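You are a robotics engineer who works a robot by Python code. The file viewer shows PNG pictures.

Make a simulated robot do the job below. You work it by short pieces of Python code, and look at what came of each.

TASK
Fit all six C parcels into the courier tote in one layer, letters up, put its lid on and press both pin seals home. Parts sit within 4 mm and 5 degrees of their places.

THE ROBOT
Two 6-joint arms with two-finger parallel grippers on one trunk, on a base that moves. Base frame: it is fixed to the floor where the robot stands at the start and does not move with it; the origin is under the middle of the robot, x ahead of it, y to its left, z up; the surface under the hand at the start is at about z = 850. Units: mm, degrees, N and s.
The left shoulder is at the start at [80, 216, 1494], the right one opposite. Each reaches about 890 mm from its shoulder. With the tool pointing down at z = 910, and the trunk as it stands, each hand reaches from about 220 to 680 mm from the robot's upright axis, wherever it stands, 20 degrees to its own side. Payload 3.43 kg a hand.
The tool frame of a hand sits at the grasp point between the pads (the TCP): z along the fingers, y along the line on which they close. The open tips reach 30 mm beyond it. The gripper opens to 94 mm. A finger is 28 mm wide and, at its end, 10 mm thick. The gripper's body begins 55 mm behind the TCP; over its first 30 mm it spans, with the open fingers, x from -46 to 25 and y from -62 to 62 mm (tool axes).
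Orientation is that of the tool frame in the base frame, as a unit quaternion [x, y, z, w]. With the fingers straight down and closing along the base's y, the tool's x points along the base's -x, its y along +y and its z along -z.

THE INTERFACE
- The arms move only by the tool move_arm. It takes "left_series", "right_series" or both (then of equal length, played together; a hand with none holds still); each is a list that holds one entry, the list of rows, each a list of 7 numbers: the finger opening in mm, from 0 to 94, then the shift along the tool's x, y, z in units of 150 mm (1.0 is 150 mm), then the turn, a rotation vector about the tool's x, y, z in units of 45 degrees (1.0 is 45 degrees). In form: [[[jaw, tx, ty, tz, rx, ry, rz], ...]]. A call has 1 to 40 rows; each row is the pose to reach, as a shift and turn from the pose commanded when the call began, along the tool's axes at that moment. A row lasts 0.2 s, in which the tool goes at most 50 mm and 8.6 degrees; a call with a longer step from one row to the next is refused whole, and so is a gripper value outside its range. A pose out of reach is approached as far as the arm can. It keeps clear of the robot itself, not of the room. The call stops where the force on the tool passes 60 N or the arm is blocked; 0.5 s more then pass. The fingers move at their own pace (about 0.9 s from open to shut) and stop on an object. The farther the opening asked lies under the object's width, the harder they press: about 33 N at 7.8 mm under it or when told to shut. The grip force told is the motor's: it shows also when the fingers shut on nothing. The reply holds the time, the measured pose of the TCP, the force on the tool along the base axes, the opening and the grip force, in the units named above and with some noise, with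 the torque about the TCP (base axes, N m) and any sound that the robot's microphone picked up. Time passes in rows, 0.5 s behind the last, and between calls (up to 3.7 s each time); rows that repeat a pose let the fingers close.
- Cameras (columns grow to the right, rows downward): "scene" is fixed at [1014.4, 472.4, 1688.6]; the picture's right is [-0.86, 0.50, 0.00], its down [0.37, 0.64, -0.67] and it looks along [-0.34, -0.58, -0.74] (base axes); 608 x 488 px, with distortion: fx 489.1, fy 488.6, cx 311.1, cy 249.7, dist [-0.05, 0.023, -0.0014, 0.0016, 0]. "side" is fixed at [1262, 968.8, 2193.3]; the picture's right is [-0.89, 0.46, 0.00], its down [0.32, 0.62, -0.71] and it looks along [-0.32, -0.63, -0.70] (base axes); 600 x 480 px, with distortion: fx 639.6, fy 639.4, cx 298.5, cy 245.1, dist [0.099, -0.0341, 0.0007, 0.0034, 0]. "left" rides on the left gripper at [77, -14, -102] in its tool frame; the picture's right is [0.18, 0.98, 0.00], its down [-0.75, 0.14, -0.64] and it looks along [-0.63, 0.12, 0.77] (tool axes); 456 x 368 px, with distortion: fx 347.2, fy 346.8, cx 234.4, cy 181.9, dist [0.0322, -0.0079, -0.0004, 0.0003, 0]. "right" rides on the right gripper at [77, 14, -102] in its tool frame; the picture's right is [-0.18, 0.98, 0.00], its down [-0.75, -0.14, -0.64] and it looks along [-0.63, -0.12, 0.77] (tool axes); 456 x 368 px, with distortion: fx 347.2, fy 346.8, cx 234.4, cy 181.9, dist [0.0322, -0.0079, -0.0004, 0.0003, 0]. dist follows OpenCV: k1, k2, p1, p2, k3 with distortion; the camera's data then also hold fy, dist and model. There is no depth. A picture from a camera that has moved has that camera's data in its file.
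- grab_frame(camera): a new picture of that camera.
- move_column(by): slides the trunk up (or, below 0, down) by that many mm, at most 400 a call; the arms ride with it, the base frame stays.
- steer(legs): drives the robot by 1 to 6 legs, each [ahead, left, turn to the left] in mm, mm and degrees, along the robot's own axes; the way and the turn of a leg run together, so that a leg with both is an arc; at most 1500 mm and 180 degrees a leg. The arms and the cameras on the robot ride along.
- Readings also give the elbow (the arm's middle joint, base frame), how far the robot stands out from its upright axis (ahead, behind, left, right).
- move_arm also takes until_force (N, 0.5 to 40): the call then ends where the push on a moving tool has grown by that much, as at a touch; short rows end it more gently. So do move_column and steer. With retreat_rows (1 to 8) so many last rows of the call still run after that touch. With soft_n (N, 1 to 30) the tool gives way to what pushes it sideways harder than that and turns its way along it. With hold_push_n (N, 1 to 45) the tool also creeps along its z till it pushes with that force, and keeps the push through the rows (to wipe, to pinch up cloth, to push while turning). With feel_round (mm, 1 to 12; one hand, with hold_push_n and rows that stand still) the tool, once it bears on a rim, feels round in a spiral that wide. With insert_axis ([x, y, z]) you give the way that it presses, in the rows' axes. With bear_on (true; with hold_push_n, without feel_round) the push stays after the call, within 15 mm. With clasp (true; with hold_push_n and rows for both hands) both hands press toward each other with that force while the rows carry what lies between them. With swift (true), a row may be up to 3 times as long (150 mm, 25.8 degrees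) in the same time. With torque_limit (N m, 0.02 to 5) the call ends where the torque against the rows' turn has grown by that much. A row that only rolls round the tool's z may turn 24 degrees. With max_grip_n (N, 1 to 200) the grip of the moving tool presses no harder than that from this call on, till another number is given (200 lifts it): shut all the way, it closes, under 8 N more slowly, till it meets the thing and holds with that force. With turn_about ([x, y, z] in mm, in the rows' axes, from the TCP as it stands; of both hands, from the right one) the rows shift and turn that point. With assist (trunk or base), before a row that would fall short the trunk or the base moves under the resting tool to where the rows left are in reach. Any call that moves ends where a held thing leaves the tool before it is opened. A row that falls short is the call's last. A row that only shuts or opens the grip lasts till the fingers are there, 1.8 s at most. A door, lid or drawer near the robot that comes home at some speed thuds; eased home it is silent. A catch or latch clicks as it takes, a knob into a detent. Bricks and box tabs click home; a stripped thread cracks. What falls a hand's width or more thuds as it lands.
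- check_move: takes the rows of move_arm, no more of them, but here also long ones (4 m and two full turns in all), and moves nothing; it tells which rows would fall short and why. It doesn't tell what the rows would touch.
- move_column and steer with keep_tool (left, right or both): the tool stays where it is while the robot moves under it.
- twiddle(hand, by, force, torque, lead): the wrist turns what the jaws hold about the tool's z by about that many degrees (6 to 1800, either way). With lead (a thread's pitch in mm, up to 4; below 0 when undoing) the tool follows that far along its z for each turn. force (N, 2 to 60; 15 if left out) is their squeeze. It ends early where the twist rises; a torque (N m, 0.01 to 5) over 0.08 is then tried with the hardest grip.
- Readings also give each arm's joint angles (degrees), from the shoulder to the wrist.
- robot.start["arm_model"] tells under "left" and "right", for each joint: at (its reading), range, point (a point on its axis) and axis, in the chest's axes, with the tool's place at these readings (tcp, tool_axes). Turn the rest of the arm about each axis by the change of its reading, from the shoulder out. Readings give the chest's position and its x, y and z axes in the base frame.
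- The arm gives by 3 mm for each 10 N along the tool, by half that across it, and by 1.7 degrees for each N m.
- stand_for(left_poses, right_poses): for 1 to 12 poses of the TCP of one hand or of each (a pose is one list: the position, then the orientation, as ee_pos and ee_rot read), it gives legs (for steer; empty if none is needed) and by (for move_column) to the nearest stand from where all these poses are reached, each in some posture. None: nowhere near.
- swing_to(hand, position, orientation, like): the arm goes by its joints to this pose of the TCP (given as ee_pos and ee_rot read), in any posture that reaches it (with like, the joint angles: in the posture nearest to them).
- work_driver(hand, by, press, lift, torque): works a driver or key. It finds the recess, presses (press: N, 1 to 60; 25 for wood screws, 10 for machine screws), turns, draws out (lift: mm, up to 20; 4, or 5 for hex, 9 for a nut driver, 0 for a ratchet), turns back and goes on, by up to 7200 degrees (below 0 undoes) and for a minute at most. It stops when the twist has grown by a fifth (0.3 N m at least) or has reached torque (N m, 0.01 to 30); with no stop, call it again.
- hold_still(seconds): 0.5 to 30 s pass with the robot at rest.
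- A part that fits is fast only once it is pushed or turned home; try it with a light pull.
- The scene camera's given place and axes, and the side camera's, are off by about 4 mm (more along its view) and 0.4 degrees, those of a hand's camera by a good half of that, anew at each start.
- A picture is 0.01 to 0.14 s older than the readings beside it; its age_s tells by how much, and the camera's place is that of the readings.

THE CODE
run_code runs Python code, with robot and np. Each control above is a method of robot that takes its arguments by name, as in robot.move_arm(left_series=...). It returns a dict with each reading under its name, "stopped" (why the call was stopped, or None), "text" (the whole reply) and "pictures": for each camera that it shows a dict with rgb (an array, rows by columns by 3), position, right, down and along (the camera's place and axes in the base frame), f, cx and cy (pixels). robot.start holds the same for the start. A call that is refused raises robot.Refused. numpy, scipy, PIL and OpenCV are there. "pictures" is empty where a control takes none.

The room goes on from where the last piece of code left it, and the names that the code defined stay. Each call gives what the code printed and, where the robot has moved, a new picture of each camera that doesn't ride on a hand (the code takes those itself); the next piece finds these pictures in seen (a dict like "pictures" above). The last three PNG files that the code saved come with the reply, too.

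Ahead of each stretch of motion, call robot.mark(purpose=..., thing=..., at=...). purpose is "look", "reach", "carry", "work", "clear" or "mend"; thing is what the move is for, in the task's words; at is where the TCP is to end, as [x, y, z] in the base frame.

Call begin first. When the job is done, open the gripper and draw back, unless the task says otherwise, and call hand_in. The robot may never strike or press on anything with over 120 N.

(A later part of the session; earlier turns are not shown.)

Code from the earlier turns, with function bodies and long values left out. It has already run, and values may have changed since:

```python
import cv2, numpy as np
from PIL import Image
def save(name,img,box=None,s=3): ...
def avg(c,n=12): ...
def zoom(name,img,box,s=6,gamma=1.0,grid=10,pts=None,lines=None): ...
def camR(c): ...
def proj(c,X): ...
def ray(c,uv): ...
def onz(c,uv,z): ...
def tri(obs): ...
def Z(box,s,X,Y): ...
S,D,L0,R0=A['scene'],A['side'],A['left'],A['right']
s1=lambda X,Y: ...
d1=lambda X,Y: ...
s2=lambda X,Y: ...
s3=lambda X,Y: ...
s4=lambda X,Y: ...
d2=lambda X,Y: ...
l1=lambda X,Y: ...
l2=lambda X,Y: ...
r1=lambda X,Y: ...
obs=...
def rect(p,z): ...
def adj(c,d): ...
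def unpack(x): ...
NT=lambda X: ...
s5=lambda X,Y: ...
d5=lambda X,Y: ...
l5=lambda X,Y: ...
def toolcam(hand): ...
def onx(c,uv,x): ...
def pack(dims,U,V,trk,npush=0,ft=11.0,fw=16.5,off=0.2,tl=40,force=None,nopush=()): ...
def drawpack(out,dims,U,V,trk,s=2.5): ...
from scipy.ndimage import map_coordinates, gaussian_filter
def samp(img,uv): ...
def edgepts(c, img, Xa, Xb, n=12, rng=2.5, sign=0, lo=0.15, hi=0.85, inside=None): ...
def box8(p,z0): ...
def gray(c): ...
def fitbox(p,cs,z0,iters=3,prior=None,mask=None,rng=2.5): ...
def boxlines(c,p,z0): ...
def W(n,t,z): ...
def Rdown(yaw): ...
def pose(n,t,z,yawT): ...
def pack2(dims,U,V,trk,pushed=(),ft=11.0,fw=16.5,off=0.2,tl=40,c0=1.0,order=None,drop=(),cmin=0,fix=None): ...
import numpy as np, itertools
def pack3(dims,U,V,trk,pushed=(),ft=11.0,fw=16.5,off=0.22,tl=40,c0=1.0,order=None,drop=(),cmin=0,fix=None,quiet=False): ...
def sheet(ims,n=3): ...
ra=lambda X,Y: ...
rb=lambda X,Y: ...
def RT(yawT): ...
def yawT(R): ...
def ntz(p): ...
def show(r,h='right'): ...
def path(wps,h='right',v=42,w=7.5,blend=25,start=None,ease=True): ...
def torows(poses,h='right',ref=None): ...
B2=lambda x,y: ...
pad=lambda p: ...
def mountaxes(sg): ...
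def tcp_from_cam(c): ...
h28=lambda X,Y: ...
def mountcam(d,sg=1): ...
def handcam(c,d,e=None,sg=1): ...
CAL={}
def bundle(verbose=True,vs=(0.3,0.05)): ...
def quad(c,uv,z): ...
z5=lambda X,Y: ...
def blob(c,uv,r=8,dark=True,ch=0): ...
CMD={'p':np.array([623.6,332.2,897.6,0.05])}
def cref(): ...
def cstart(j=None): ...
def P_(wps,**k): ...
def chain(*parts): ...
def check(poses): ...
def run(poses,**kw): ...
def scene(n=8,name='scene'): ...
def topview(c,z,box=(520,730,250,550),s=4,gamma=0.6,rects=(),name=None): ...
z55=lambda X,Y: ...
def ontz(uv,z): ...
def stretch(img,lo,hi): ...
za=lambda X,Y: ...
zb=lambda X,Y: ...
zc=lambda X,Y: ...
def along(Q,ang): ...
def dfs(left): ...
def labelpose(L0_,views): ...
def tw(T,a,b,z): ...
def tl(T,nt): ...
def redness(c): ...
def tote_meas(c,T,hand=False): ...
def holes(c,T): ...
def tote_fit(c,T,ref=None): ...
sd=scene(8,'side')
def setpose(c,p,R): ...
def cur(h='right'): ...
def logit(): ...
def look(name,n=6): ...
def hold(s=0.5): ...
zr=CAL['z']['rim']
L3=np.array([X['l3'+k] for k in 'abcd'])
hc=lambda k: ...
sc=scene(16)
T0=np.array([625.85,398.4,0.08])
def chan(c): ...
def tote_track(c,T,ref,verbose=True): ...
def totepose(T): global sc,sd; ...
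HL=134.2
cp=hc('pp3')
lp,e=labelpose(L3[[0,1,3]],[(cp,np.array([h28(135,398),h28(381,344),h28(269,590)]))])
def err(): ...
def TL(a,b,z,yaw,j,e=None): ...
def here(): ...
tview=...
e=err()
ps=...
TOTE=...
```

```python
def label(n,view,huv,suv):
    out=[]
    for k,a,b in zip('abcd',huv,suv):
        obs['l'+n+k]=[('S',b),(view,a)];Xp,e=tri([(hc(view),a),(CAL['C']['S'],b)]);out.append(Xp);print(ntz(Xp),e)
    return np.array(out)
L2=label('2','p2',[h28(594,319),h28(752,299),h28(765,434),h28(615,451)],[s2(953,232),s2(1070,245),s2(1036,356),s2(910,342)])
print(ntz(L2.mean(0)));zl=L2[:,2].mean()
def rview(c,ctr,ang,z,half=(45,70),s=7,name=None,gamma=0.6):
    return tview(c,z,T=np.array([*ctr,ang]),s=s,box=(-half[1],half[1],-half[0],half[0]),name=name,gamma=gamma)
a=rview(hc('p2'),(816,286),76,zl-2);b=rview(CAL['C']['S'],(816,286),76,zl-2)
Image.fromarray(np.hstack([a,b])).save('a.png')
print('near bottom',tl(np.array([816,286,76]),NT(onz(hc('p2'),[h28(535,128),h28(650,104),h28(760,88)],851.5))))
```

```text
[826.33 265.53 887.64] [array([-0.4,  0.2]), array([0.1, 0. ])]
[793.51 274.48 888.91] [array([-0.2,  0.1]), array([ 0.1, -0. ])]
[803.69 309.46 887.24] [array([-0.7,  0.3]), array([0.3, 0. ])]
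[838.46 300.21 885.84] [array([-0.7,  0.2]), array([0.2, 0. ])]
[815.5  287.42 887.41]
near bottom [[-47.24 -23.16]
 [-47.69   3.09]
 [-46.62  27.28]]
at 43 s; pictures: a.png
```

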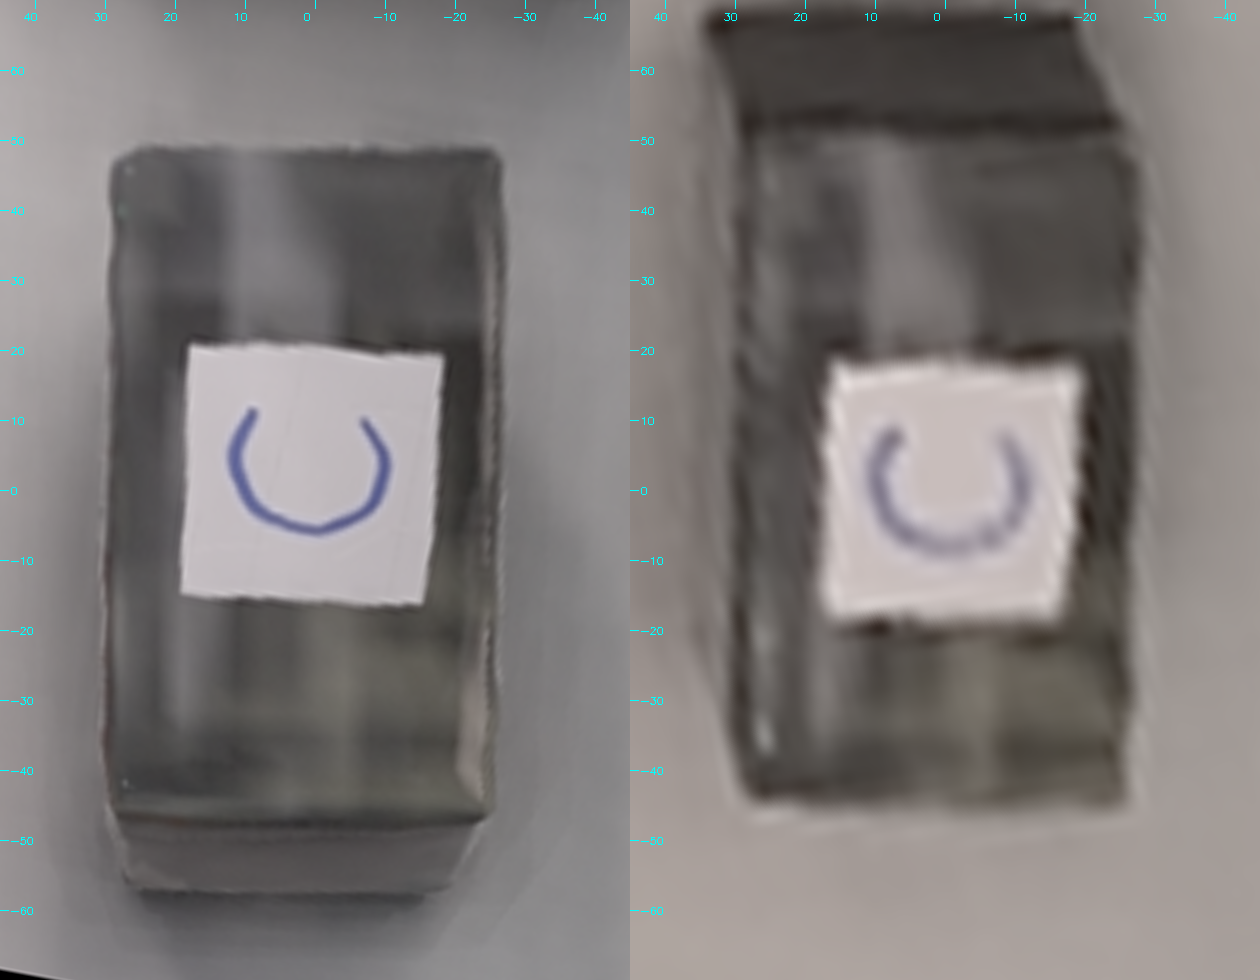

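```python
P2C=np.array([814.9,287.8,75.2])
g=(814.9-0.8,287.8-2.2,901.3,75.2)
ps=chain(('p',[(g[0],g[1],945,g[3],74),(*g,74)],dict(blend=25,v=36)),('r',[[*g,40]]))
if check(ps):
    robot.mark(purpose='reach',thing='C parcel (100 by 58 mm)',at=list(W(*g[:3])))
    r=run(ps,max_grip_n=30)
    c=look('p2g');zoom('a.png',c['rgb'],(0,0,456,280),2.8,0.7,grid=20)
```

```text
5 every row is in reach
t 45.0 stop None | ntz [813.13 286.06 899.6 ] yaw 74.98 tilt [ 0.01 -0.16] gap 58.7 grip 33.1 F [ 0.11  0.49 -0.6 ] T [-0.02, -0.02, -0.03] 
   q [4.6, 2.6, 0.0, 89.0, 0.0, -91.6, -40.6] chest [360.6, 50.6, 1493.4]
   ["right joints allow a turn about the tool's z of: [210.0, -130.0]"]
   err [-0.97  0.46 -1.7 ] -0.22
   ee-cam [-0.63  0.13  0.12] [-0.02  0.08  0.09]
at 45 s; pictures: scene, side, a.png
```

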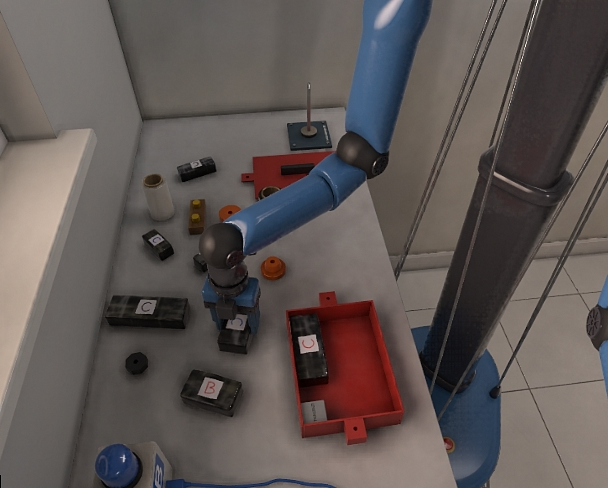

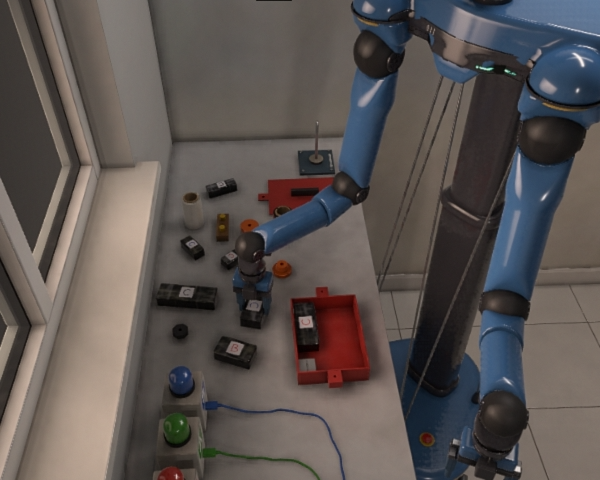

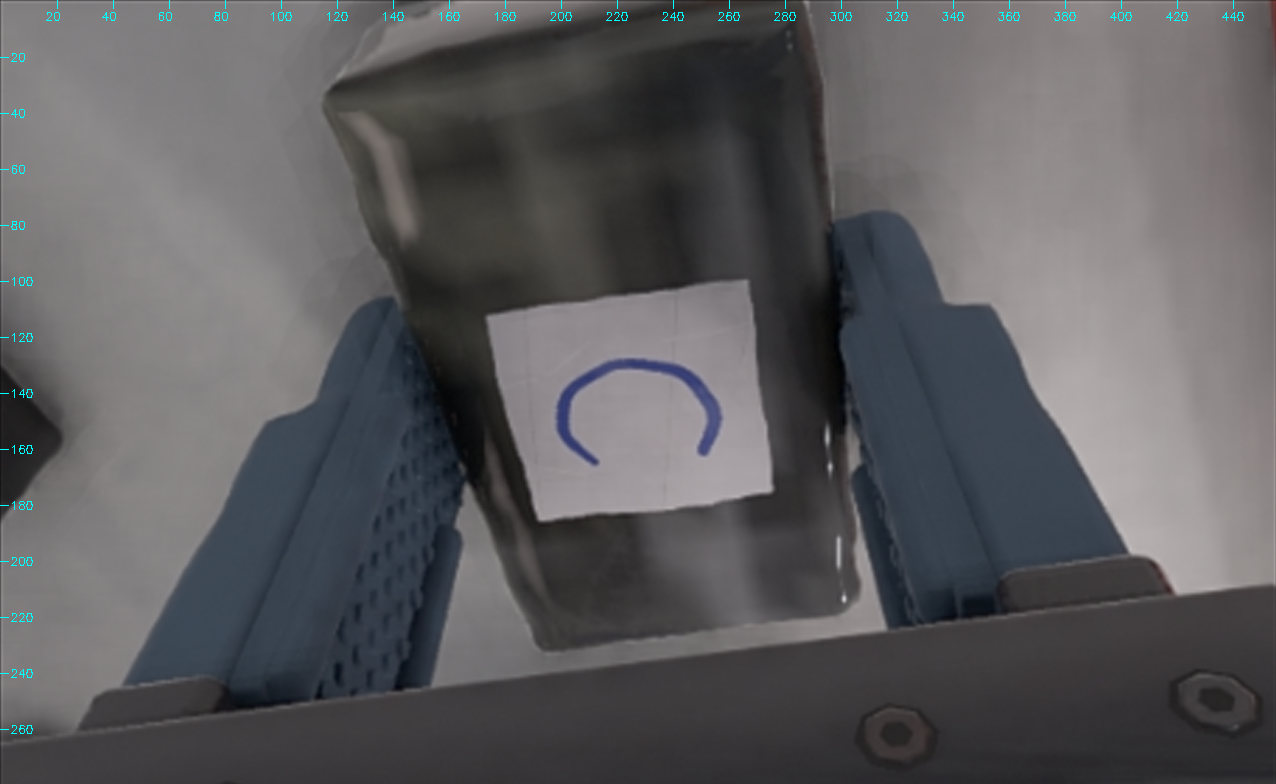

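```python
mc=mountcam(CAL['d'][3])
print('ends',onz(mc,[h28(345,85),h28(560,35),h28(560,651),h28(700,630),h28(830,616)],16.5)[:,:2])
GZ=899.6-851.5
g=CMD['p'].copy();e=np.array([1.2,1.6,0.3,0])
h=TL(-31.5,-62,956,0,40,e)
ps=chain(('p',[(g[0],g[1],972,g[3],40),(h[0],h[1],975,h[3],40),tuple(h)],dict(blend=[35,10])))
if check(ps):
    robot.mark(purpose='carry',thing='C parcel (100 by 58 mm)',at=list(W(h[0],h[1],905)))
    r=run(ps);print(here())
    c=look('h2');zoom('a.png',c['rgb'],(0,0,456,280),2.8,0.7,grid=20)
```

```text
ends [[ 46.11 -24.81]
 [ 46.86   0.59]
 [-51.82 -24.35]
 [-50.94   1.07]
 [-51.48  23.65]]
13 every row is in reach
t 48.1 stop None | ntz [599.41 333.44 956.9 ] yaw 1.64 tilt [-0.5   0.12] gap 58.7 grip 32.8 F [ 0.4  -0.15  0.  ] T [0.0, -0.02, -0.03] 
   q [-31.0, -13.0, 0.0, 114.9, 0.4, -101.9, 68.5] chest [361.0, 50.7, 1493.4]
   ["right joints allow a turn about the tool's z of: [100.0, -240.0]"]
   err [1.75 1.57 1.2 ] 0.0
[-30.95 -62.05 956.9    0.  ]
   ee-cam [-1.1   0.98 -1.57] [-0.04  0.01 -0.04]
at 48 s; pictures: scene, side, a.png
```

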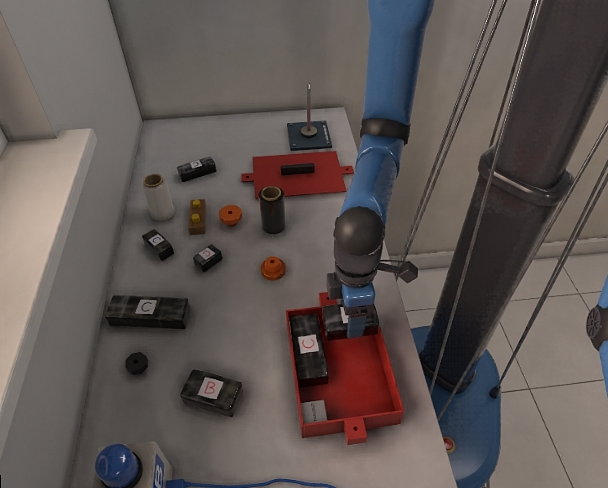

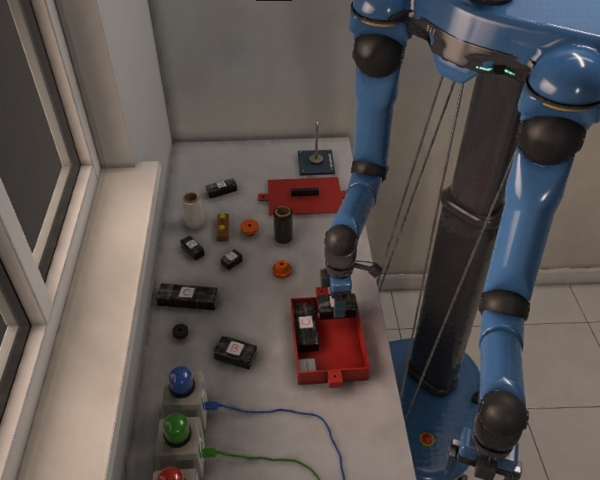

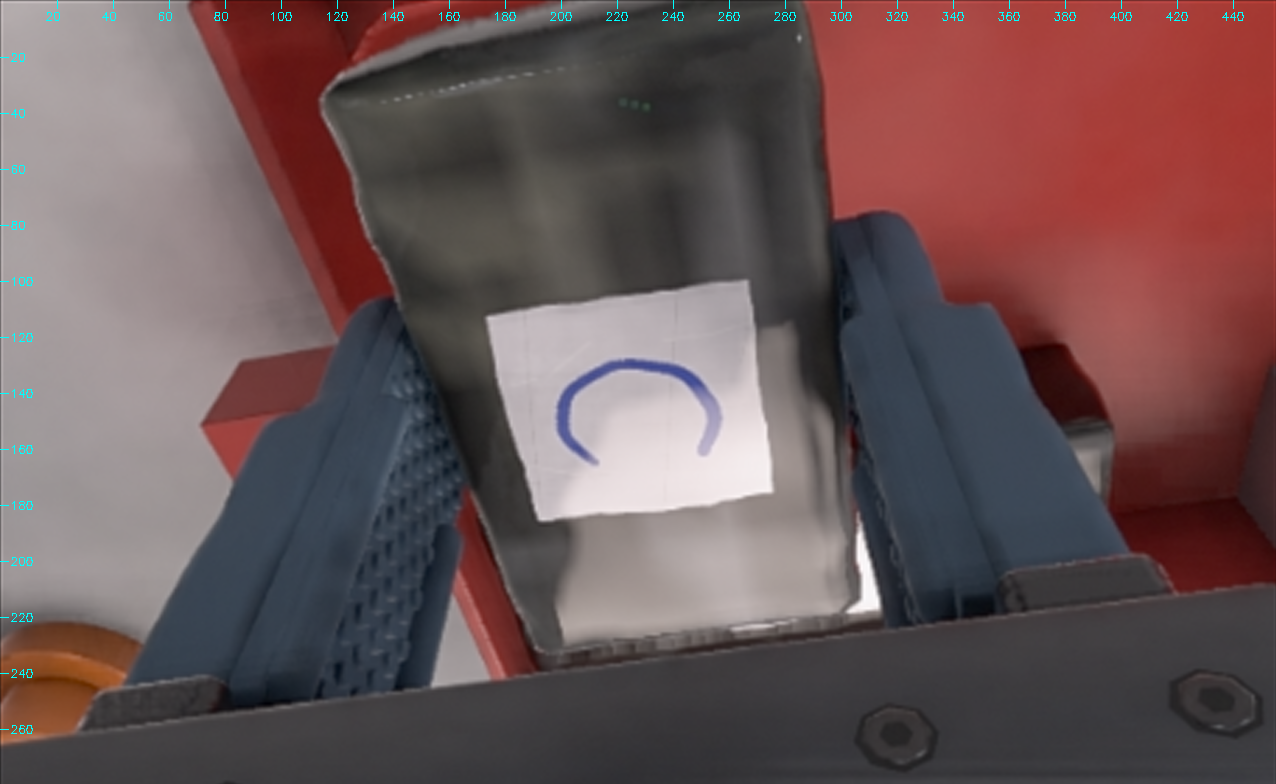

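```python
print('P3 corner',tl(TOTE,NT(onz(hc('h2'),[h28(1062,343)],856.6))),'ear',tl(TOTE,NT(onz(hc('h2'),[h28(201,426)],zr))))
e=err();e[3]=0
ps=np.array([TL(-31.6,-62,z,0,40,e) for z in (950,938,926,914,908,904.7)])
if check(ps):
    r=run(ps,until_force=3);print(here())
    c=look('s2');zoom('a.png',c['rgb'],(0,0,456,280),2.8,0.7,grid=20)
```

```text
P3 corner [[26.73 26.28]] ear [[ -14.48 -151.37]]
6 every row is in reach
t 50.9 stop stopped in row 6 (right hand): the force on the tool changed by as much as was asked; the commanded pose now lies on the row's line, as far along as the tool got | ntz [597.5  332.81 906.2 ] yaw 1.64 tilt [-0.5   0.12] gap 58.7 grip 33.7 F [ 0.18  0.08 -1.  ] T [0.01, 0.0, 0.02] 
   q [-31.3, -13.2, 0.0, 106.1, 0.4, -92.9, 68.7] chest [361.9, 51.6, 1493.2]
   ["right joints allow a turn about the tool's z of: [100.0, -240.0]", "stopped in row 6 (right hand): the force on the tool changed by as much as was asked; the commanded pose now lies on the row's line, as far along as the tool got"]
[-32.88 -62.62 906.2    0.  ]
   ee-cam [ 0.86  1.67 -0.34] [-0.03  0.1   0.11]
at 51 s; pictures: scene, side, a.png
```

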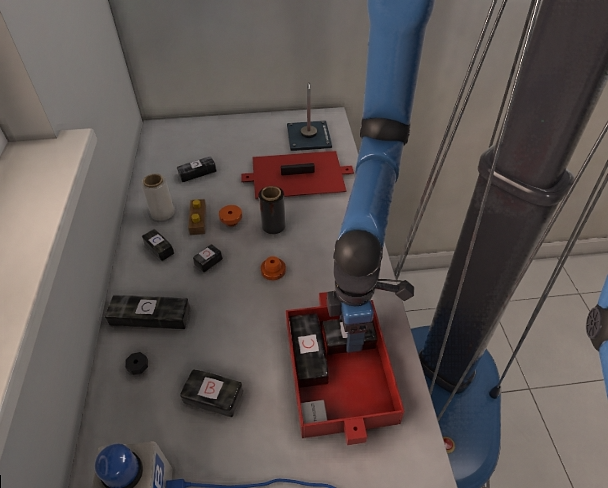

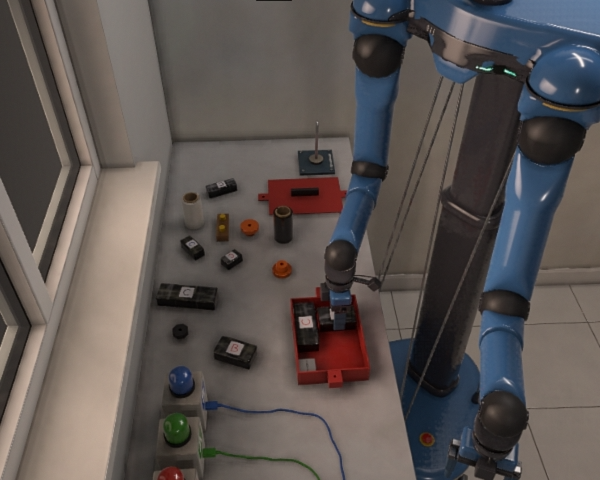

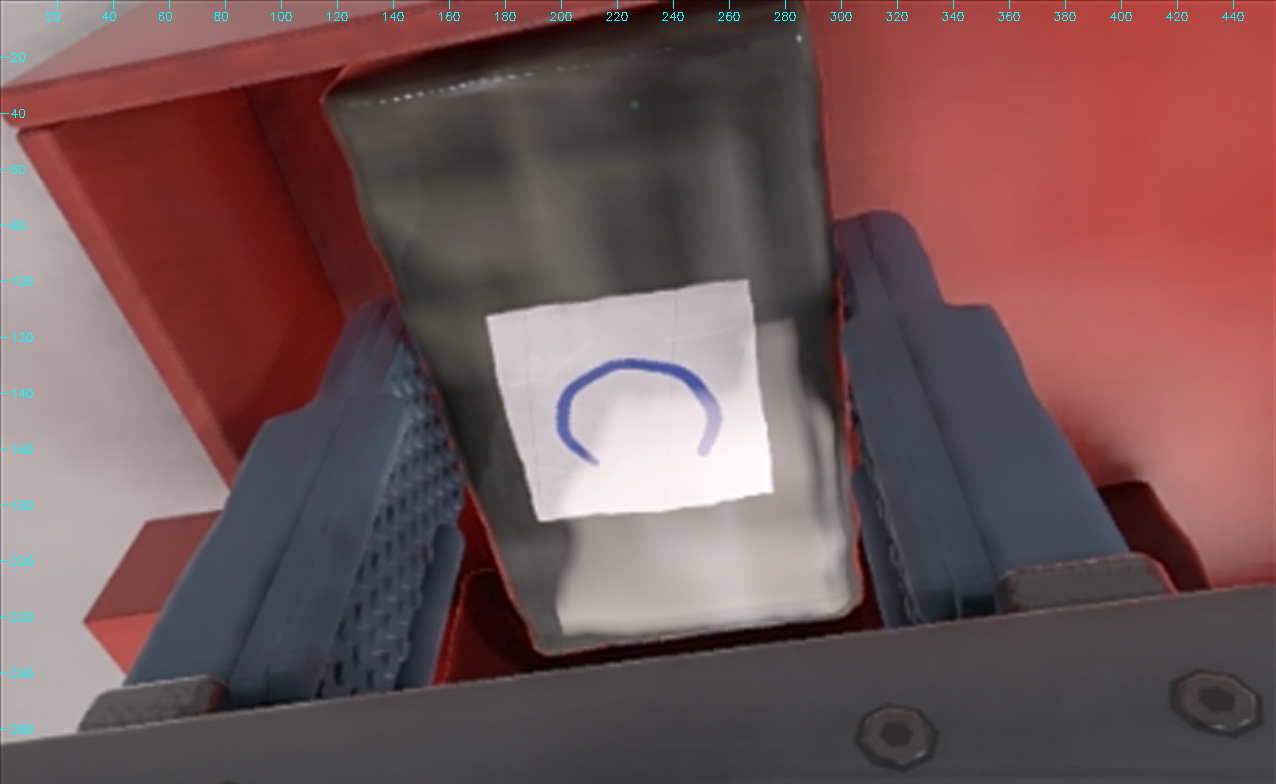

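```python
def fixcmd(ps,dz=0):
    CMD['p']=np.r_[ps[-1][:2],cur()[0][2]+dz,ps[-1][3]]
fixcmd(ps,-0.6);e=err();e[3]=0;print(e)
a0,b0=here()[:2]
ac=-30.8
ps=np.array([TL(a0,b0,905.3,0,64,e),TL(a0,b0,905.3,0,64,e),TL(a0,b0,918,0,64,e),TL(a0,b0+2,932,0,64,e),TL(ac,-40,934,0,30,e),TL(ac,-22,932,0,4,e),TL(ac,-16,925,0,4,e),TL(ac,-16,911,0,4,e),TL(ac,-17,901,0,4,e),
 TL(ac,-22,900,0,4,e),TL(ac,-28,900,0,4,e),TL(ac,-34,900,0,4,e),TL(ac,-39,900,0,4,e),TL(ac,-42,900,0,4,e)])
if check(ps):
    robot.mark(purpose='work',thing='C parcel (100 by 58 mm)',at=list(W(*ps[-1][:3])))
    r=run(ps);print(here())
    c=look('pp2');zoom('a.png',c['rgb'],(0,0,456,280),2.8,0.7,grid=20)
    TOTE=totepose(TOTE);tview(hc('pp2'),889,s=6,box=(-100,50,-130,0),name='b.png')
```

```text
[0.49 0.92 0.6  0.  ]
14 every row is in reach
t 54.5 stop None | ntz [599.02 353.06 899.2 ] yaw 1.64 tilt [-0.39  0.15] gap 3.5 grip 0.1 F [0.  0.  0.6] T [0.04, 0.01, -0.01] 
   q [-32.4, -10.0, 0.0, 102.0, 0.4, -91.9, 69.8] chest [360.9, 50.8, 1493.5]
   ["right joints allow a turn about the tool's z of: [100.0, -240.0]"]
   err [ 0.52  0.5  -0.2 ] 0.0
[-30.78 -42.42 899.2    0.  ]
   ee-cam [-0.66  1.19 -0.21] [0.03 0.04 0.03]
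tote [628.55 396.38   1.63] good 19 / 28
tote [628.74 396.44   1.63] good 23 / 28
holes [(1, [[0.08, -0.27]])]
at 54 s; pictures: scene, side, a.png, b.png
```

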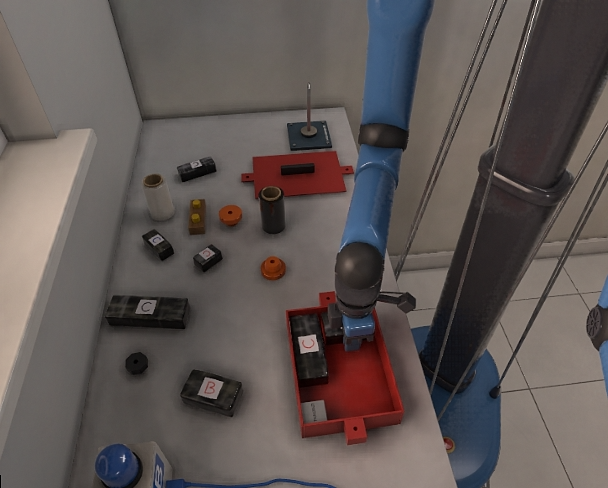

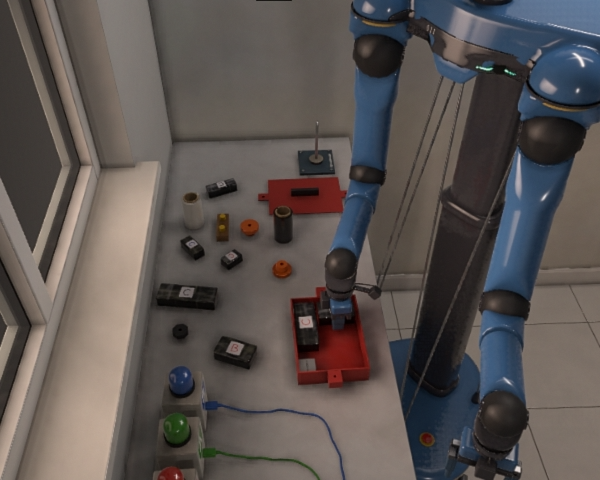

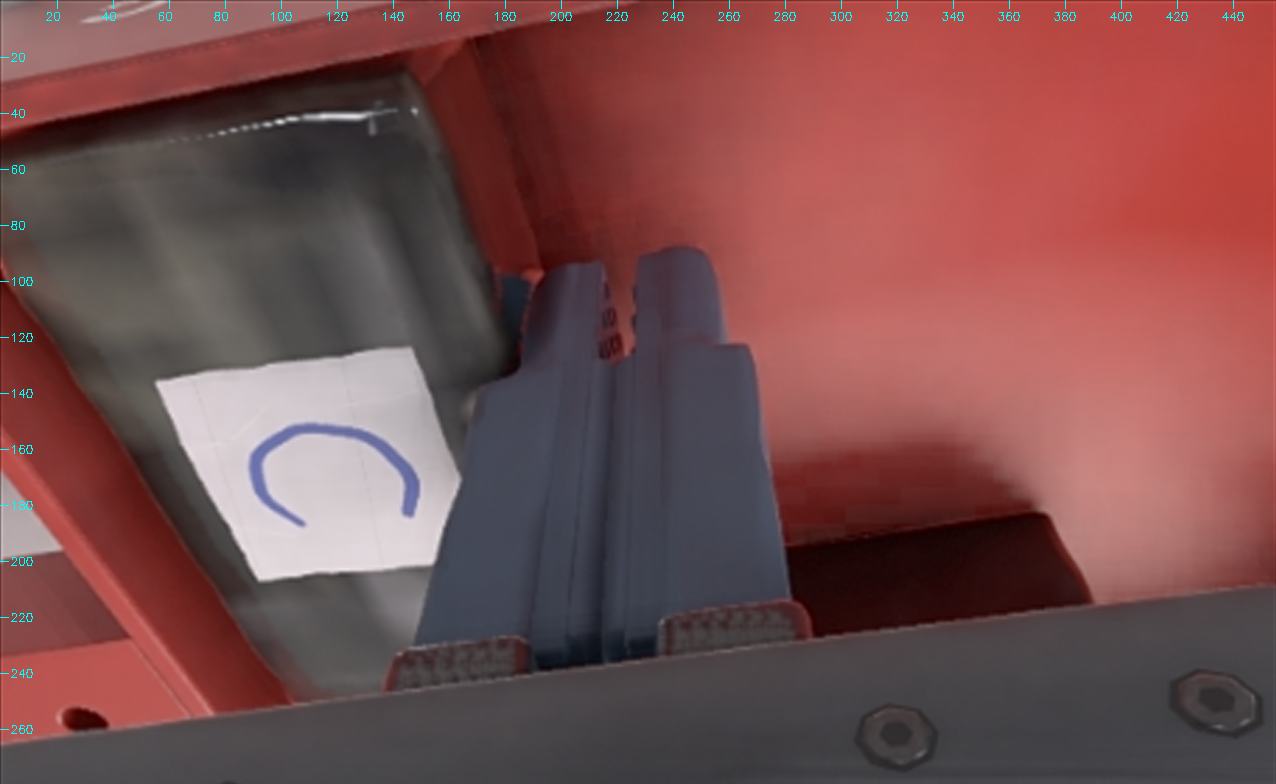

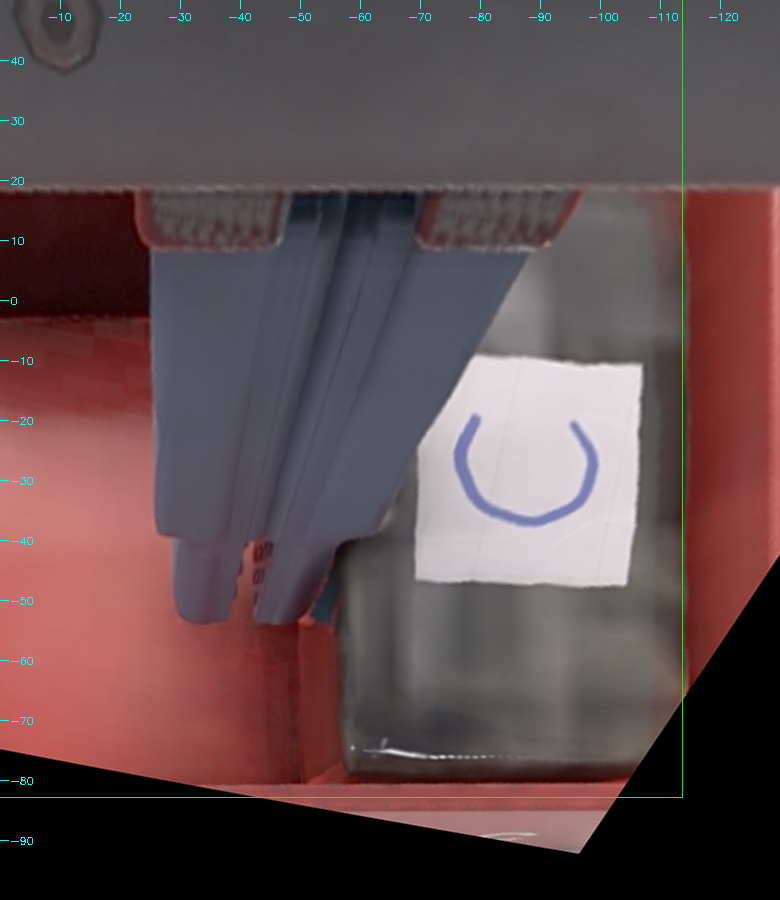

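```python
a=rview(sc,(997.9,228.5),-9.2,880,half=(45,95),s=5);b=rview(CAL['C']['S'],(997.9,228.5),-9.2,880,half=(45,95),s=5);c_=rview(hc('p1'),(997.9,228.5),-9.2,880,half=(45,95),s=5)
Image.fromarray(np.hstack([a,b,c_])).save('b.png')
e=err();e[3]=0
g=(997.9-2.3,228.5-1.4,897+3.0,-9.3)
ps=chain(('r',[TL(ac,-43.2,899.5,0,4,e),TL(ac,-40,905,0,4,e)]),('p',[tuple(TL(ac,-39,962,0,4,e)),(g[0]-25,g[1]+8,962,g[3],78),(g[0],g[1],940,g[3],78),(*g,78)],dict(blend=[25,20,15])),('r',[[*g,40]]))
if check(ps):
    robot.mark(purpose='reach',thing='C parcel (160 mm)',at=list(W(997.9,228.5,897)))
    r=run(ps,max_grip_n=30)
    c=look('p1g2');zoom('a.png',c['rgb'],(0,0,456,280),2.8,0.7,grid=20)
```

```text
17 every row is in reach
t 58.7 stop None | ntz [998.38 226.4  897.6 ] yaw -9.20 tilt [-0.13  0.1 ] gap 59.1 grip 32.7 F [-0.93  0.13  0.5 ] T [0.02, 0.05, 0.02] 
   q [22.1, 28.6, 0.0, 51.8, 0.3, -80.4, 26.3] chest [361.2, 50.8, 1493.5]
   ["right joints allow a turn about the tool's z of: [140.0, -190.0]"]
   err [ 2.78 -0.7  -2.4 ] 0.1
   ee-cam [-1.14  0.61  1.02] [ 0.03  0.03 -0.08]
at 59 s; pictures: scene, side, b.png, a.png
```

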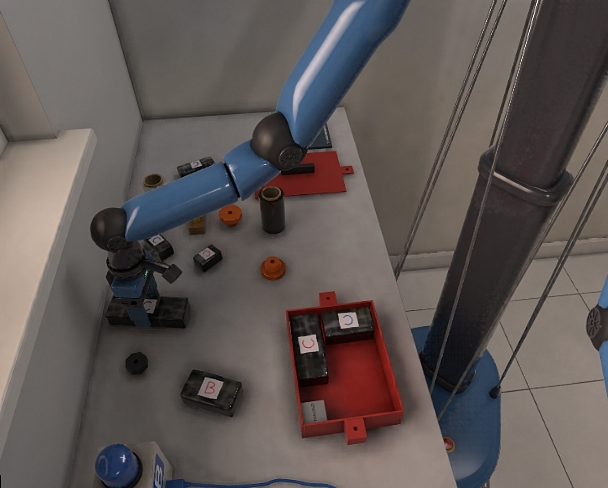

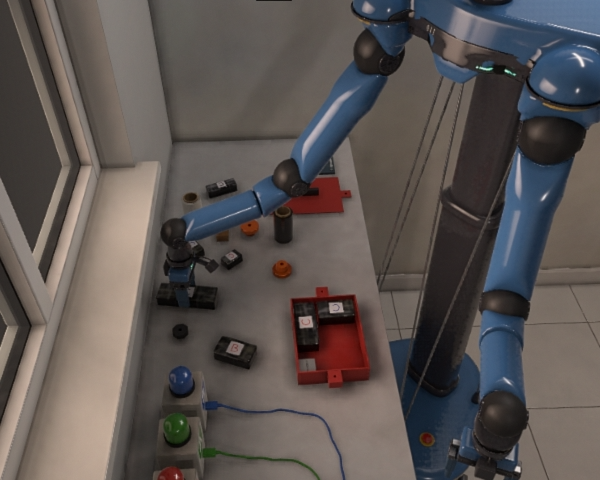

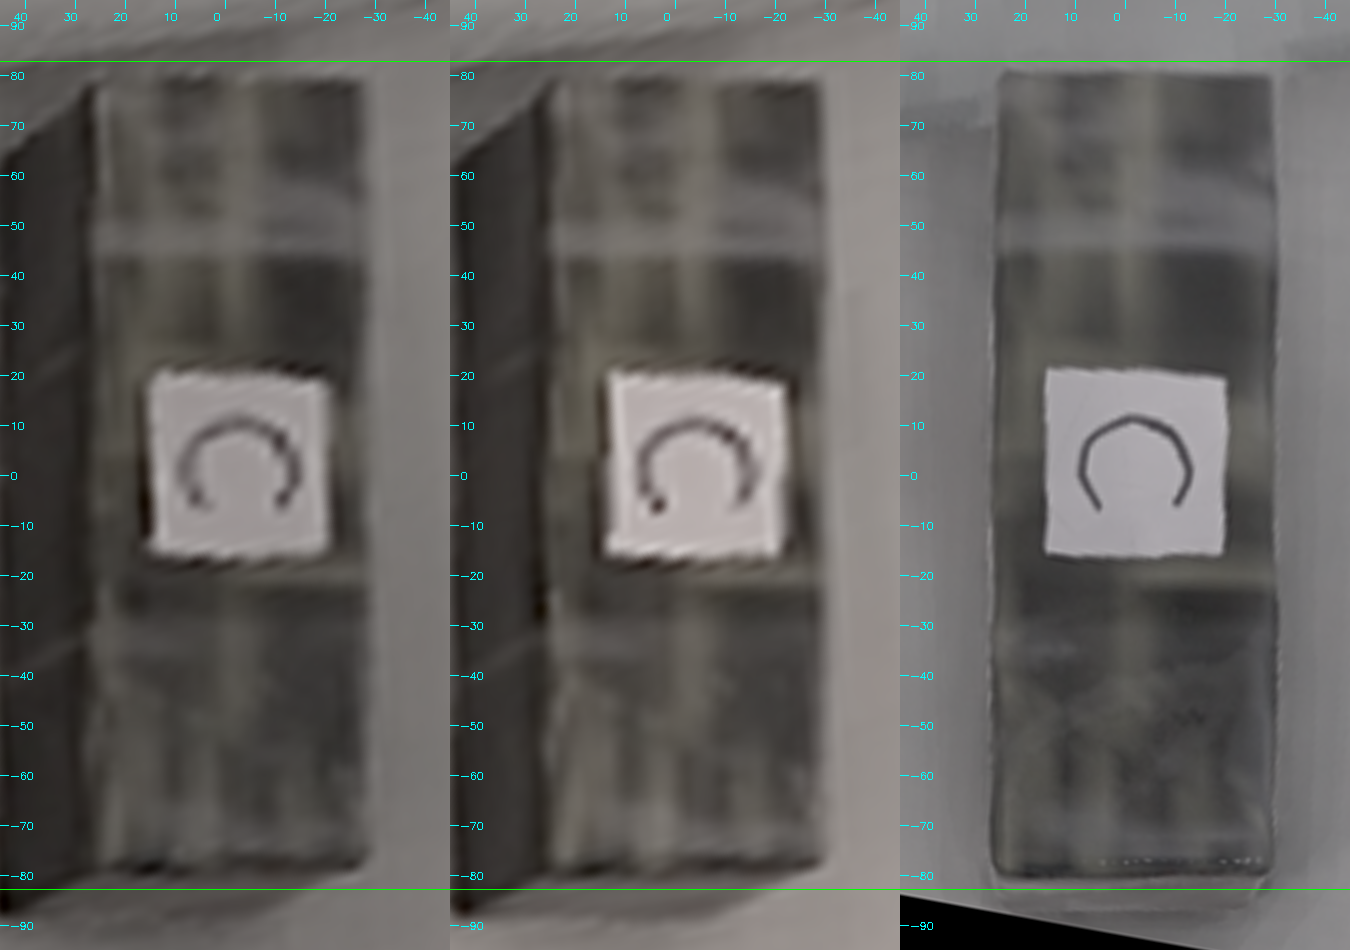

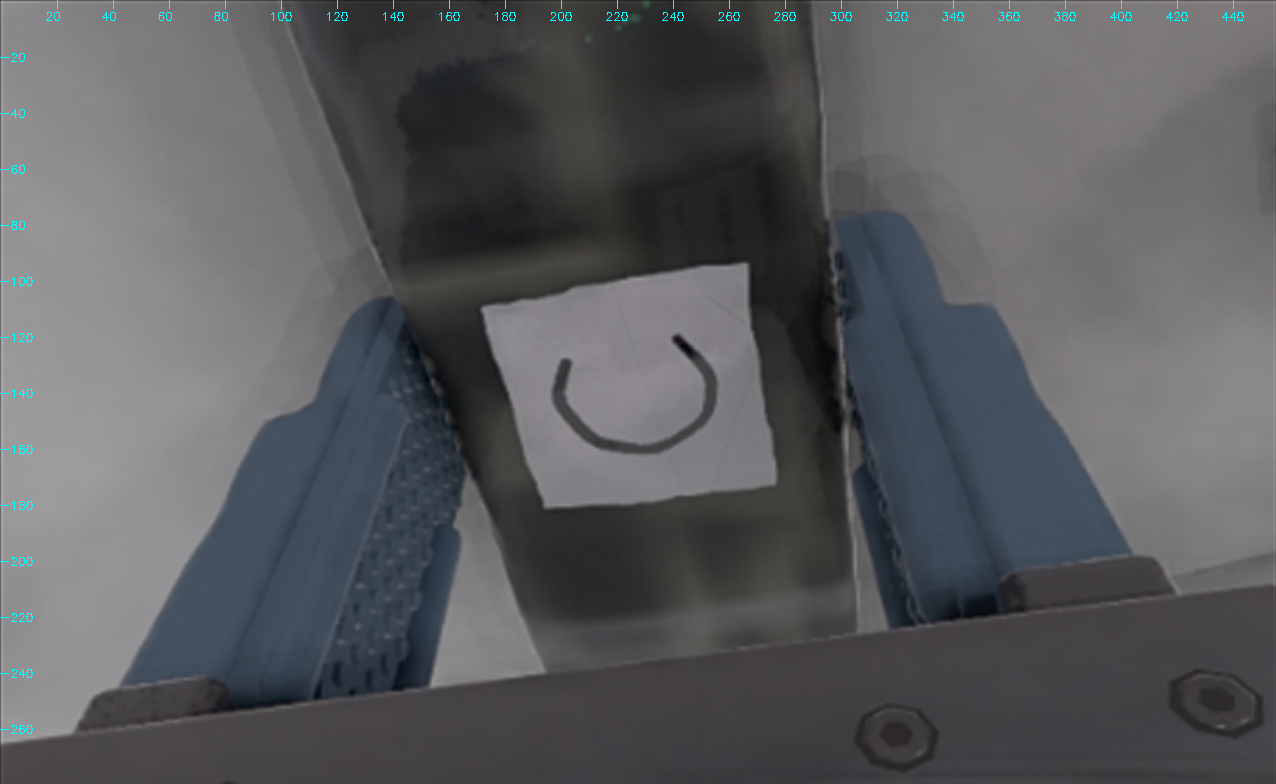

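```python
TOTE=totepose(TOTE);tview(sc,890,name='b.png')
g=CMD['p'].copy();e=np.array([1.0,1.5,0.8,0])
h=TL(-32.5,29.3,953,90,40,e)
ps=chain(('p',[(g[0]-3,g[1],970,g[3],40),(h[0],h[1],972,h[3],40),tuple(h)],dict(blend=[35,10])))
if check(ps):
    robot.mark(purpose='carry',thing='C parcel (160 mm)',at=list(W(h[0],h[1],903)))
    r=run(ps);print(here())
    c=look('h1');zoom('a.png',c['rgb'],(0,0,456,280),2.8,0.7,grid=20)
```

```text
tote [628.49 396.36   1.63] good 23 / 28
tote [628.86 396.39   1.68] good 26 / 28
holes [(-1, [[0.3, -0.41]]), (1, [[0.11, -0.24]])]
17 every row is in reach
t 62.6 stop None | ntz [596.24 424.02 951.8 ] yaw 91.47 tilt [-0.39  0.25] gap 58.7 grip 32.8 F [ 0.21 -0.23 -1.8 ] T [0.01, 0.0, 0.02] 
   q [-36.4, 0.4, 0.0, 100.9, 0.4, -101.2, -16.0] chest [362.9, 50.2, 1492.6]
   ["right joints allow a turn about the tool's z of: [180.0, -150.0]"]
   err [ 1.96  0.8  -0.4 ] -0.17
[-31.56  28.57 951.8   89.83]
   ee-cam [-0.57 -0.6  -0.09] [ 0.1  -0.01  0.06]
at 63 s; pictures: scene, side, b.png, a.png
```

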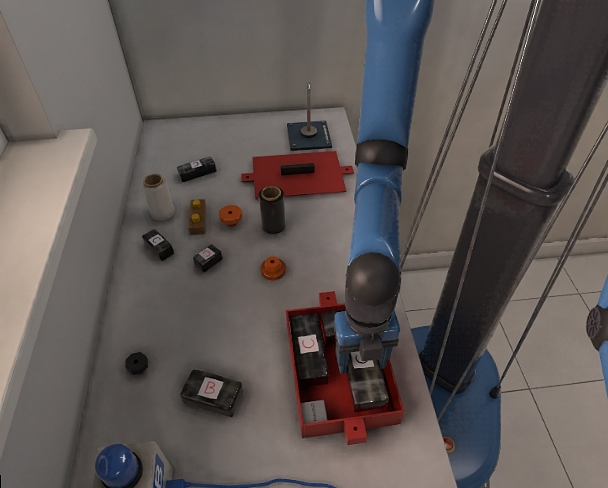

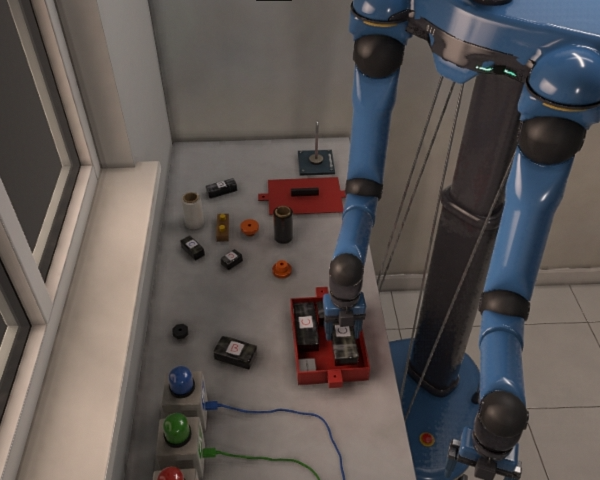

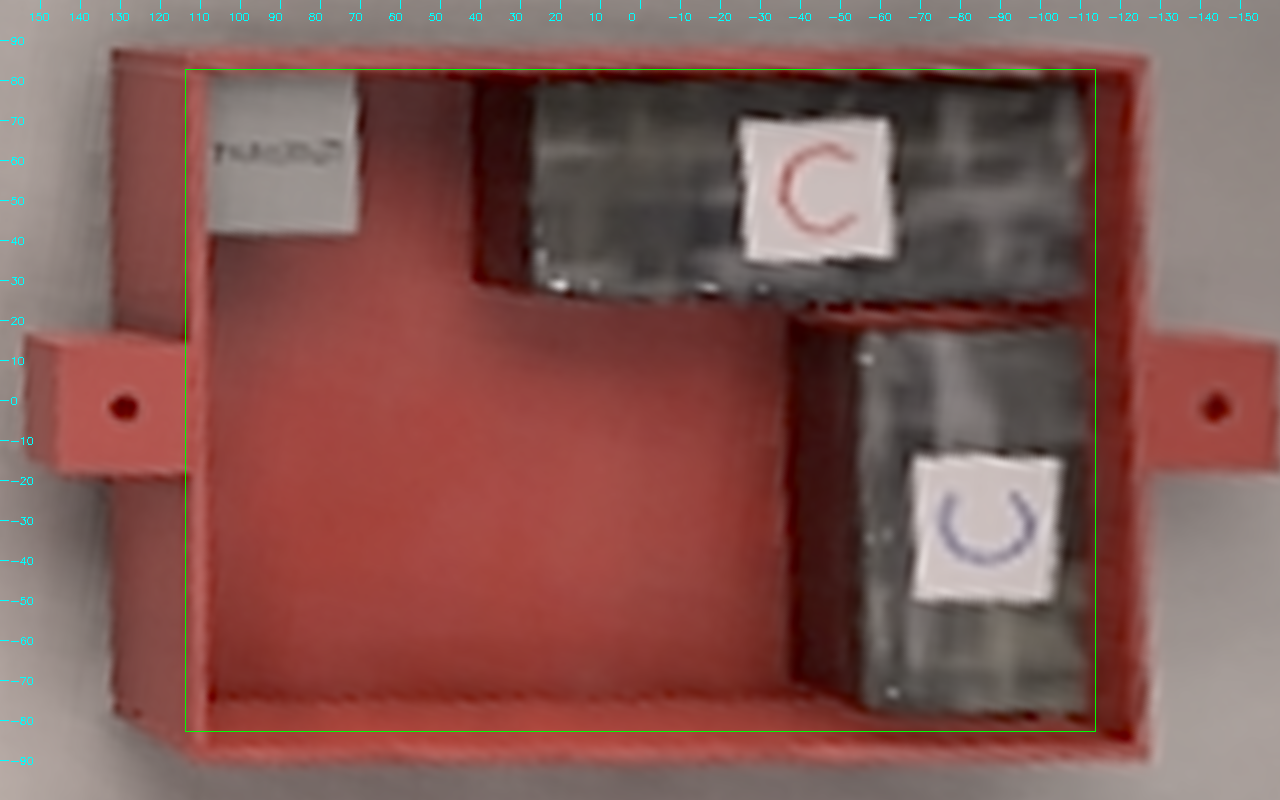

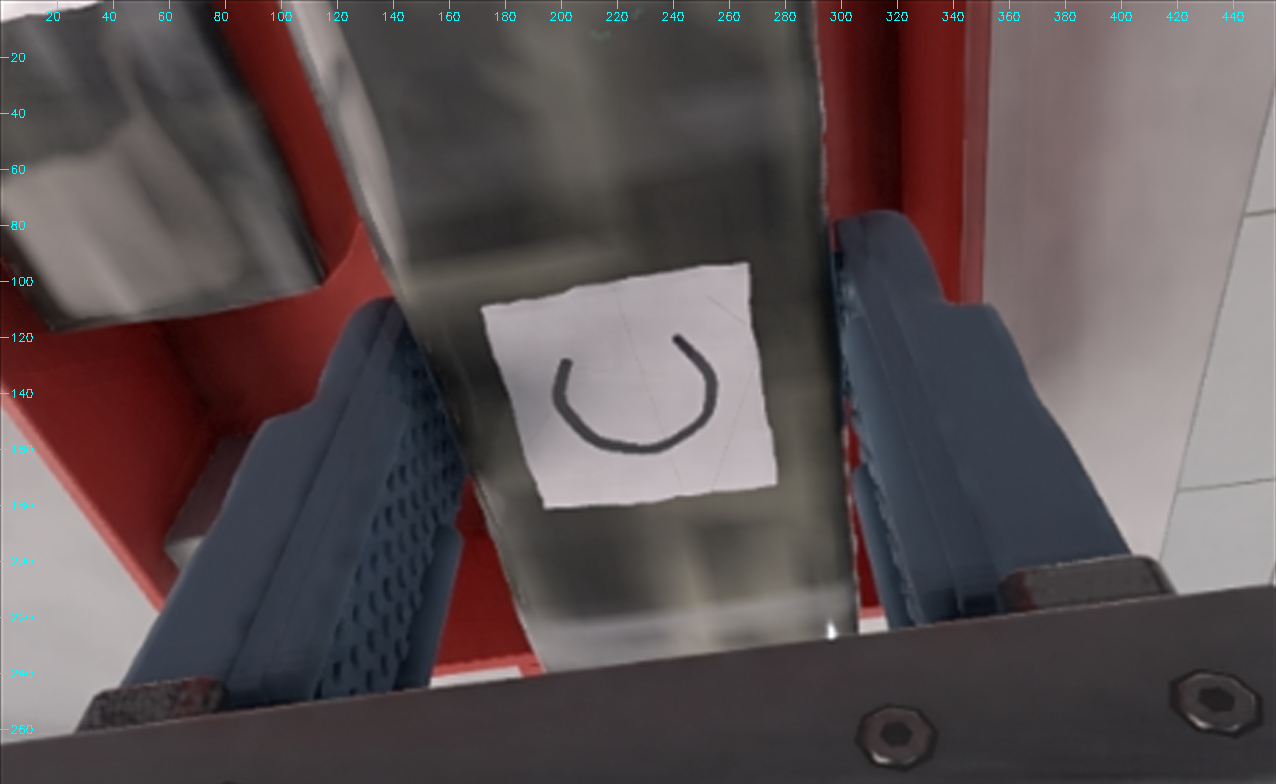

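```python
print('B wall',tl(TOTE,NT(onz(hc('h1'),[h28(440,665),h28(520,655),h28(870,607)],zr))),'near wall',tl(TOTE,NT(onz(hc('h1'),[h28(966,5),h28(961,290)],zr))))
e=err();e[3]=-0.15
ps=np.array([TL(-32.3,29.9,z,90,40,e) for z in (947,936,924,912,906,902.3)])
if check(ps):
    r=run(ps,until_force=3);print(here())
    if r['stopped']: fixcmd(ps,-e[2])
    c=look('s1');zoom('a.png',c['rgb'],(0,0,456,280),2.8,0.7,grid=20)
    TOTE=totepose(TOTE)
```

```text
B wall [[ 32.51 115.13]
 [ 13.48 115.37]
 [-66.19 114.84]] near wall [[-84.47  -3.64]
 [-84.63  40.52]]
6 every row is in reach
t 65.4 stop stopped in row 6 (right hand): the force on the tool changed by as much as was asked; the commanded pose now lies on the row's line, as far along as the tool got | ntz [594.07 425.46 905.7 ] yaw 91.47 tilt [-0.45  0.15] gap 58.7 grip 33.0 F [-0.49  1.1  -1.2 ] T [-0.03, 0.0, 0.0] 
   q [-36.7, 0.7, 0.0, 92.0, 0.4, -92.7, -15.7] chest [362.5, 50.4, 1492.6]
   ["right joints allow a turn about the tool's z of: [180.0, -150.0]", "stopped in row 6 (right hand): the force on the tool changed by as much as was asked; the commanded pose now lies on the row's line, as far along as the tool got"]
[-33.69  30.07 905.7   89.83]
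   ee-cam [-0.14  0.53 -1.15] [-0.07 -0.06  0.03]
tote [628.46 396.35   1.61] good 19 / 28
tote [628.89 396.33   1.68] good 20 / 28
holes [(-1, [[0.34, -0.42]]), (1, [[0.12, -0.23]])]
at 65 s; pictures: scene, side, a.png
```

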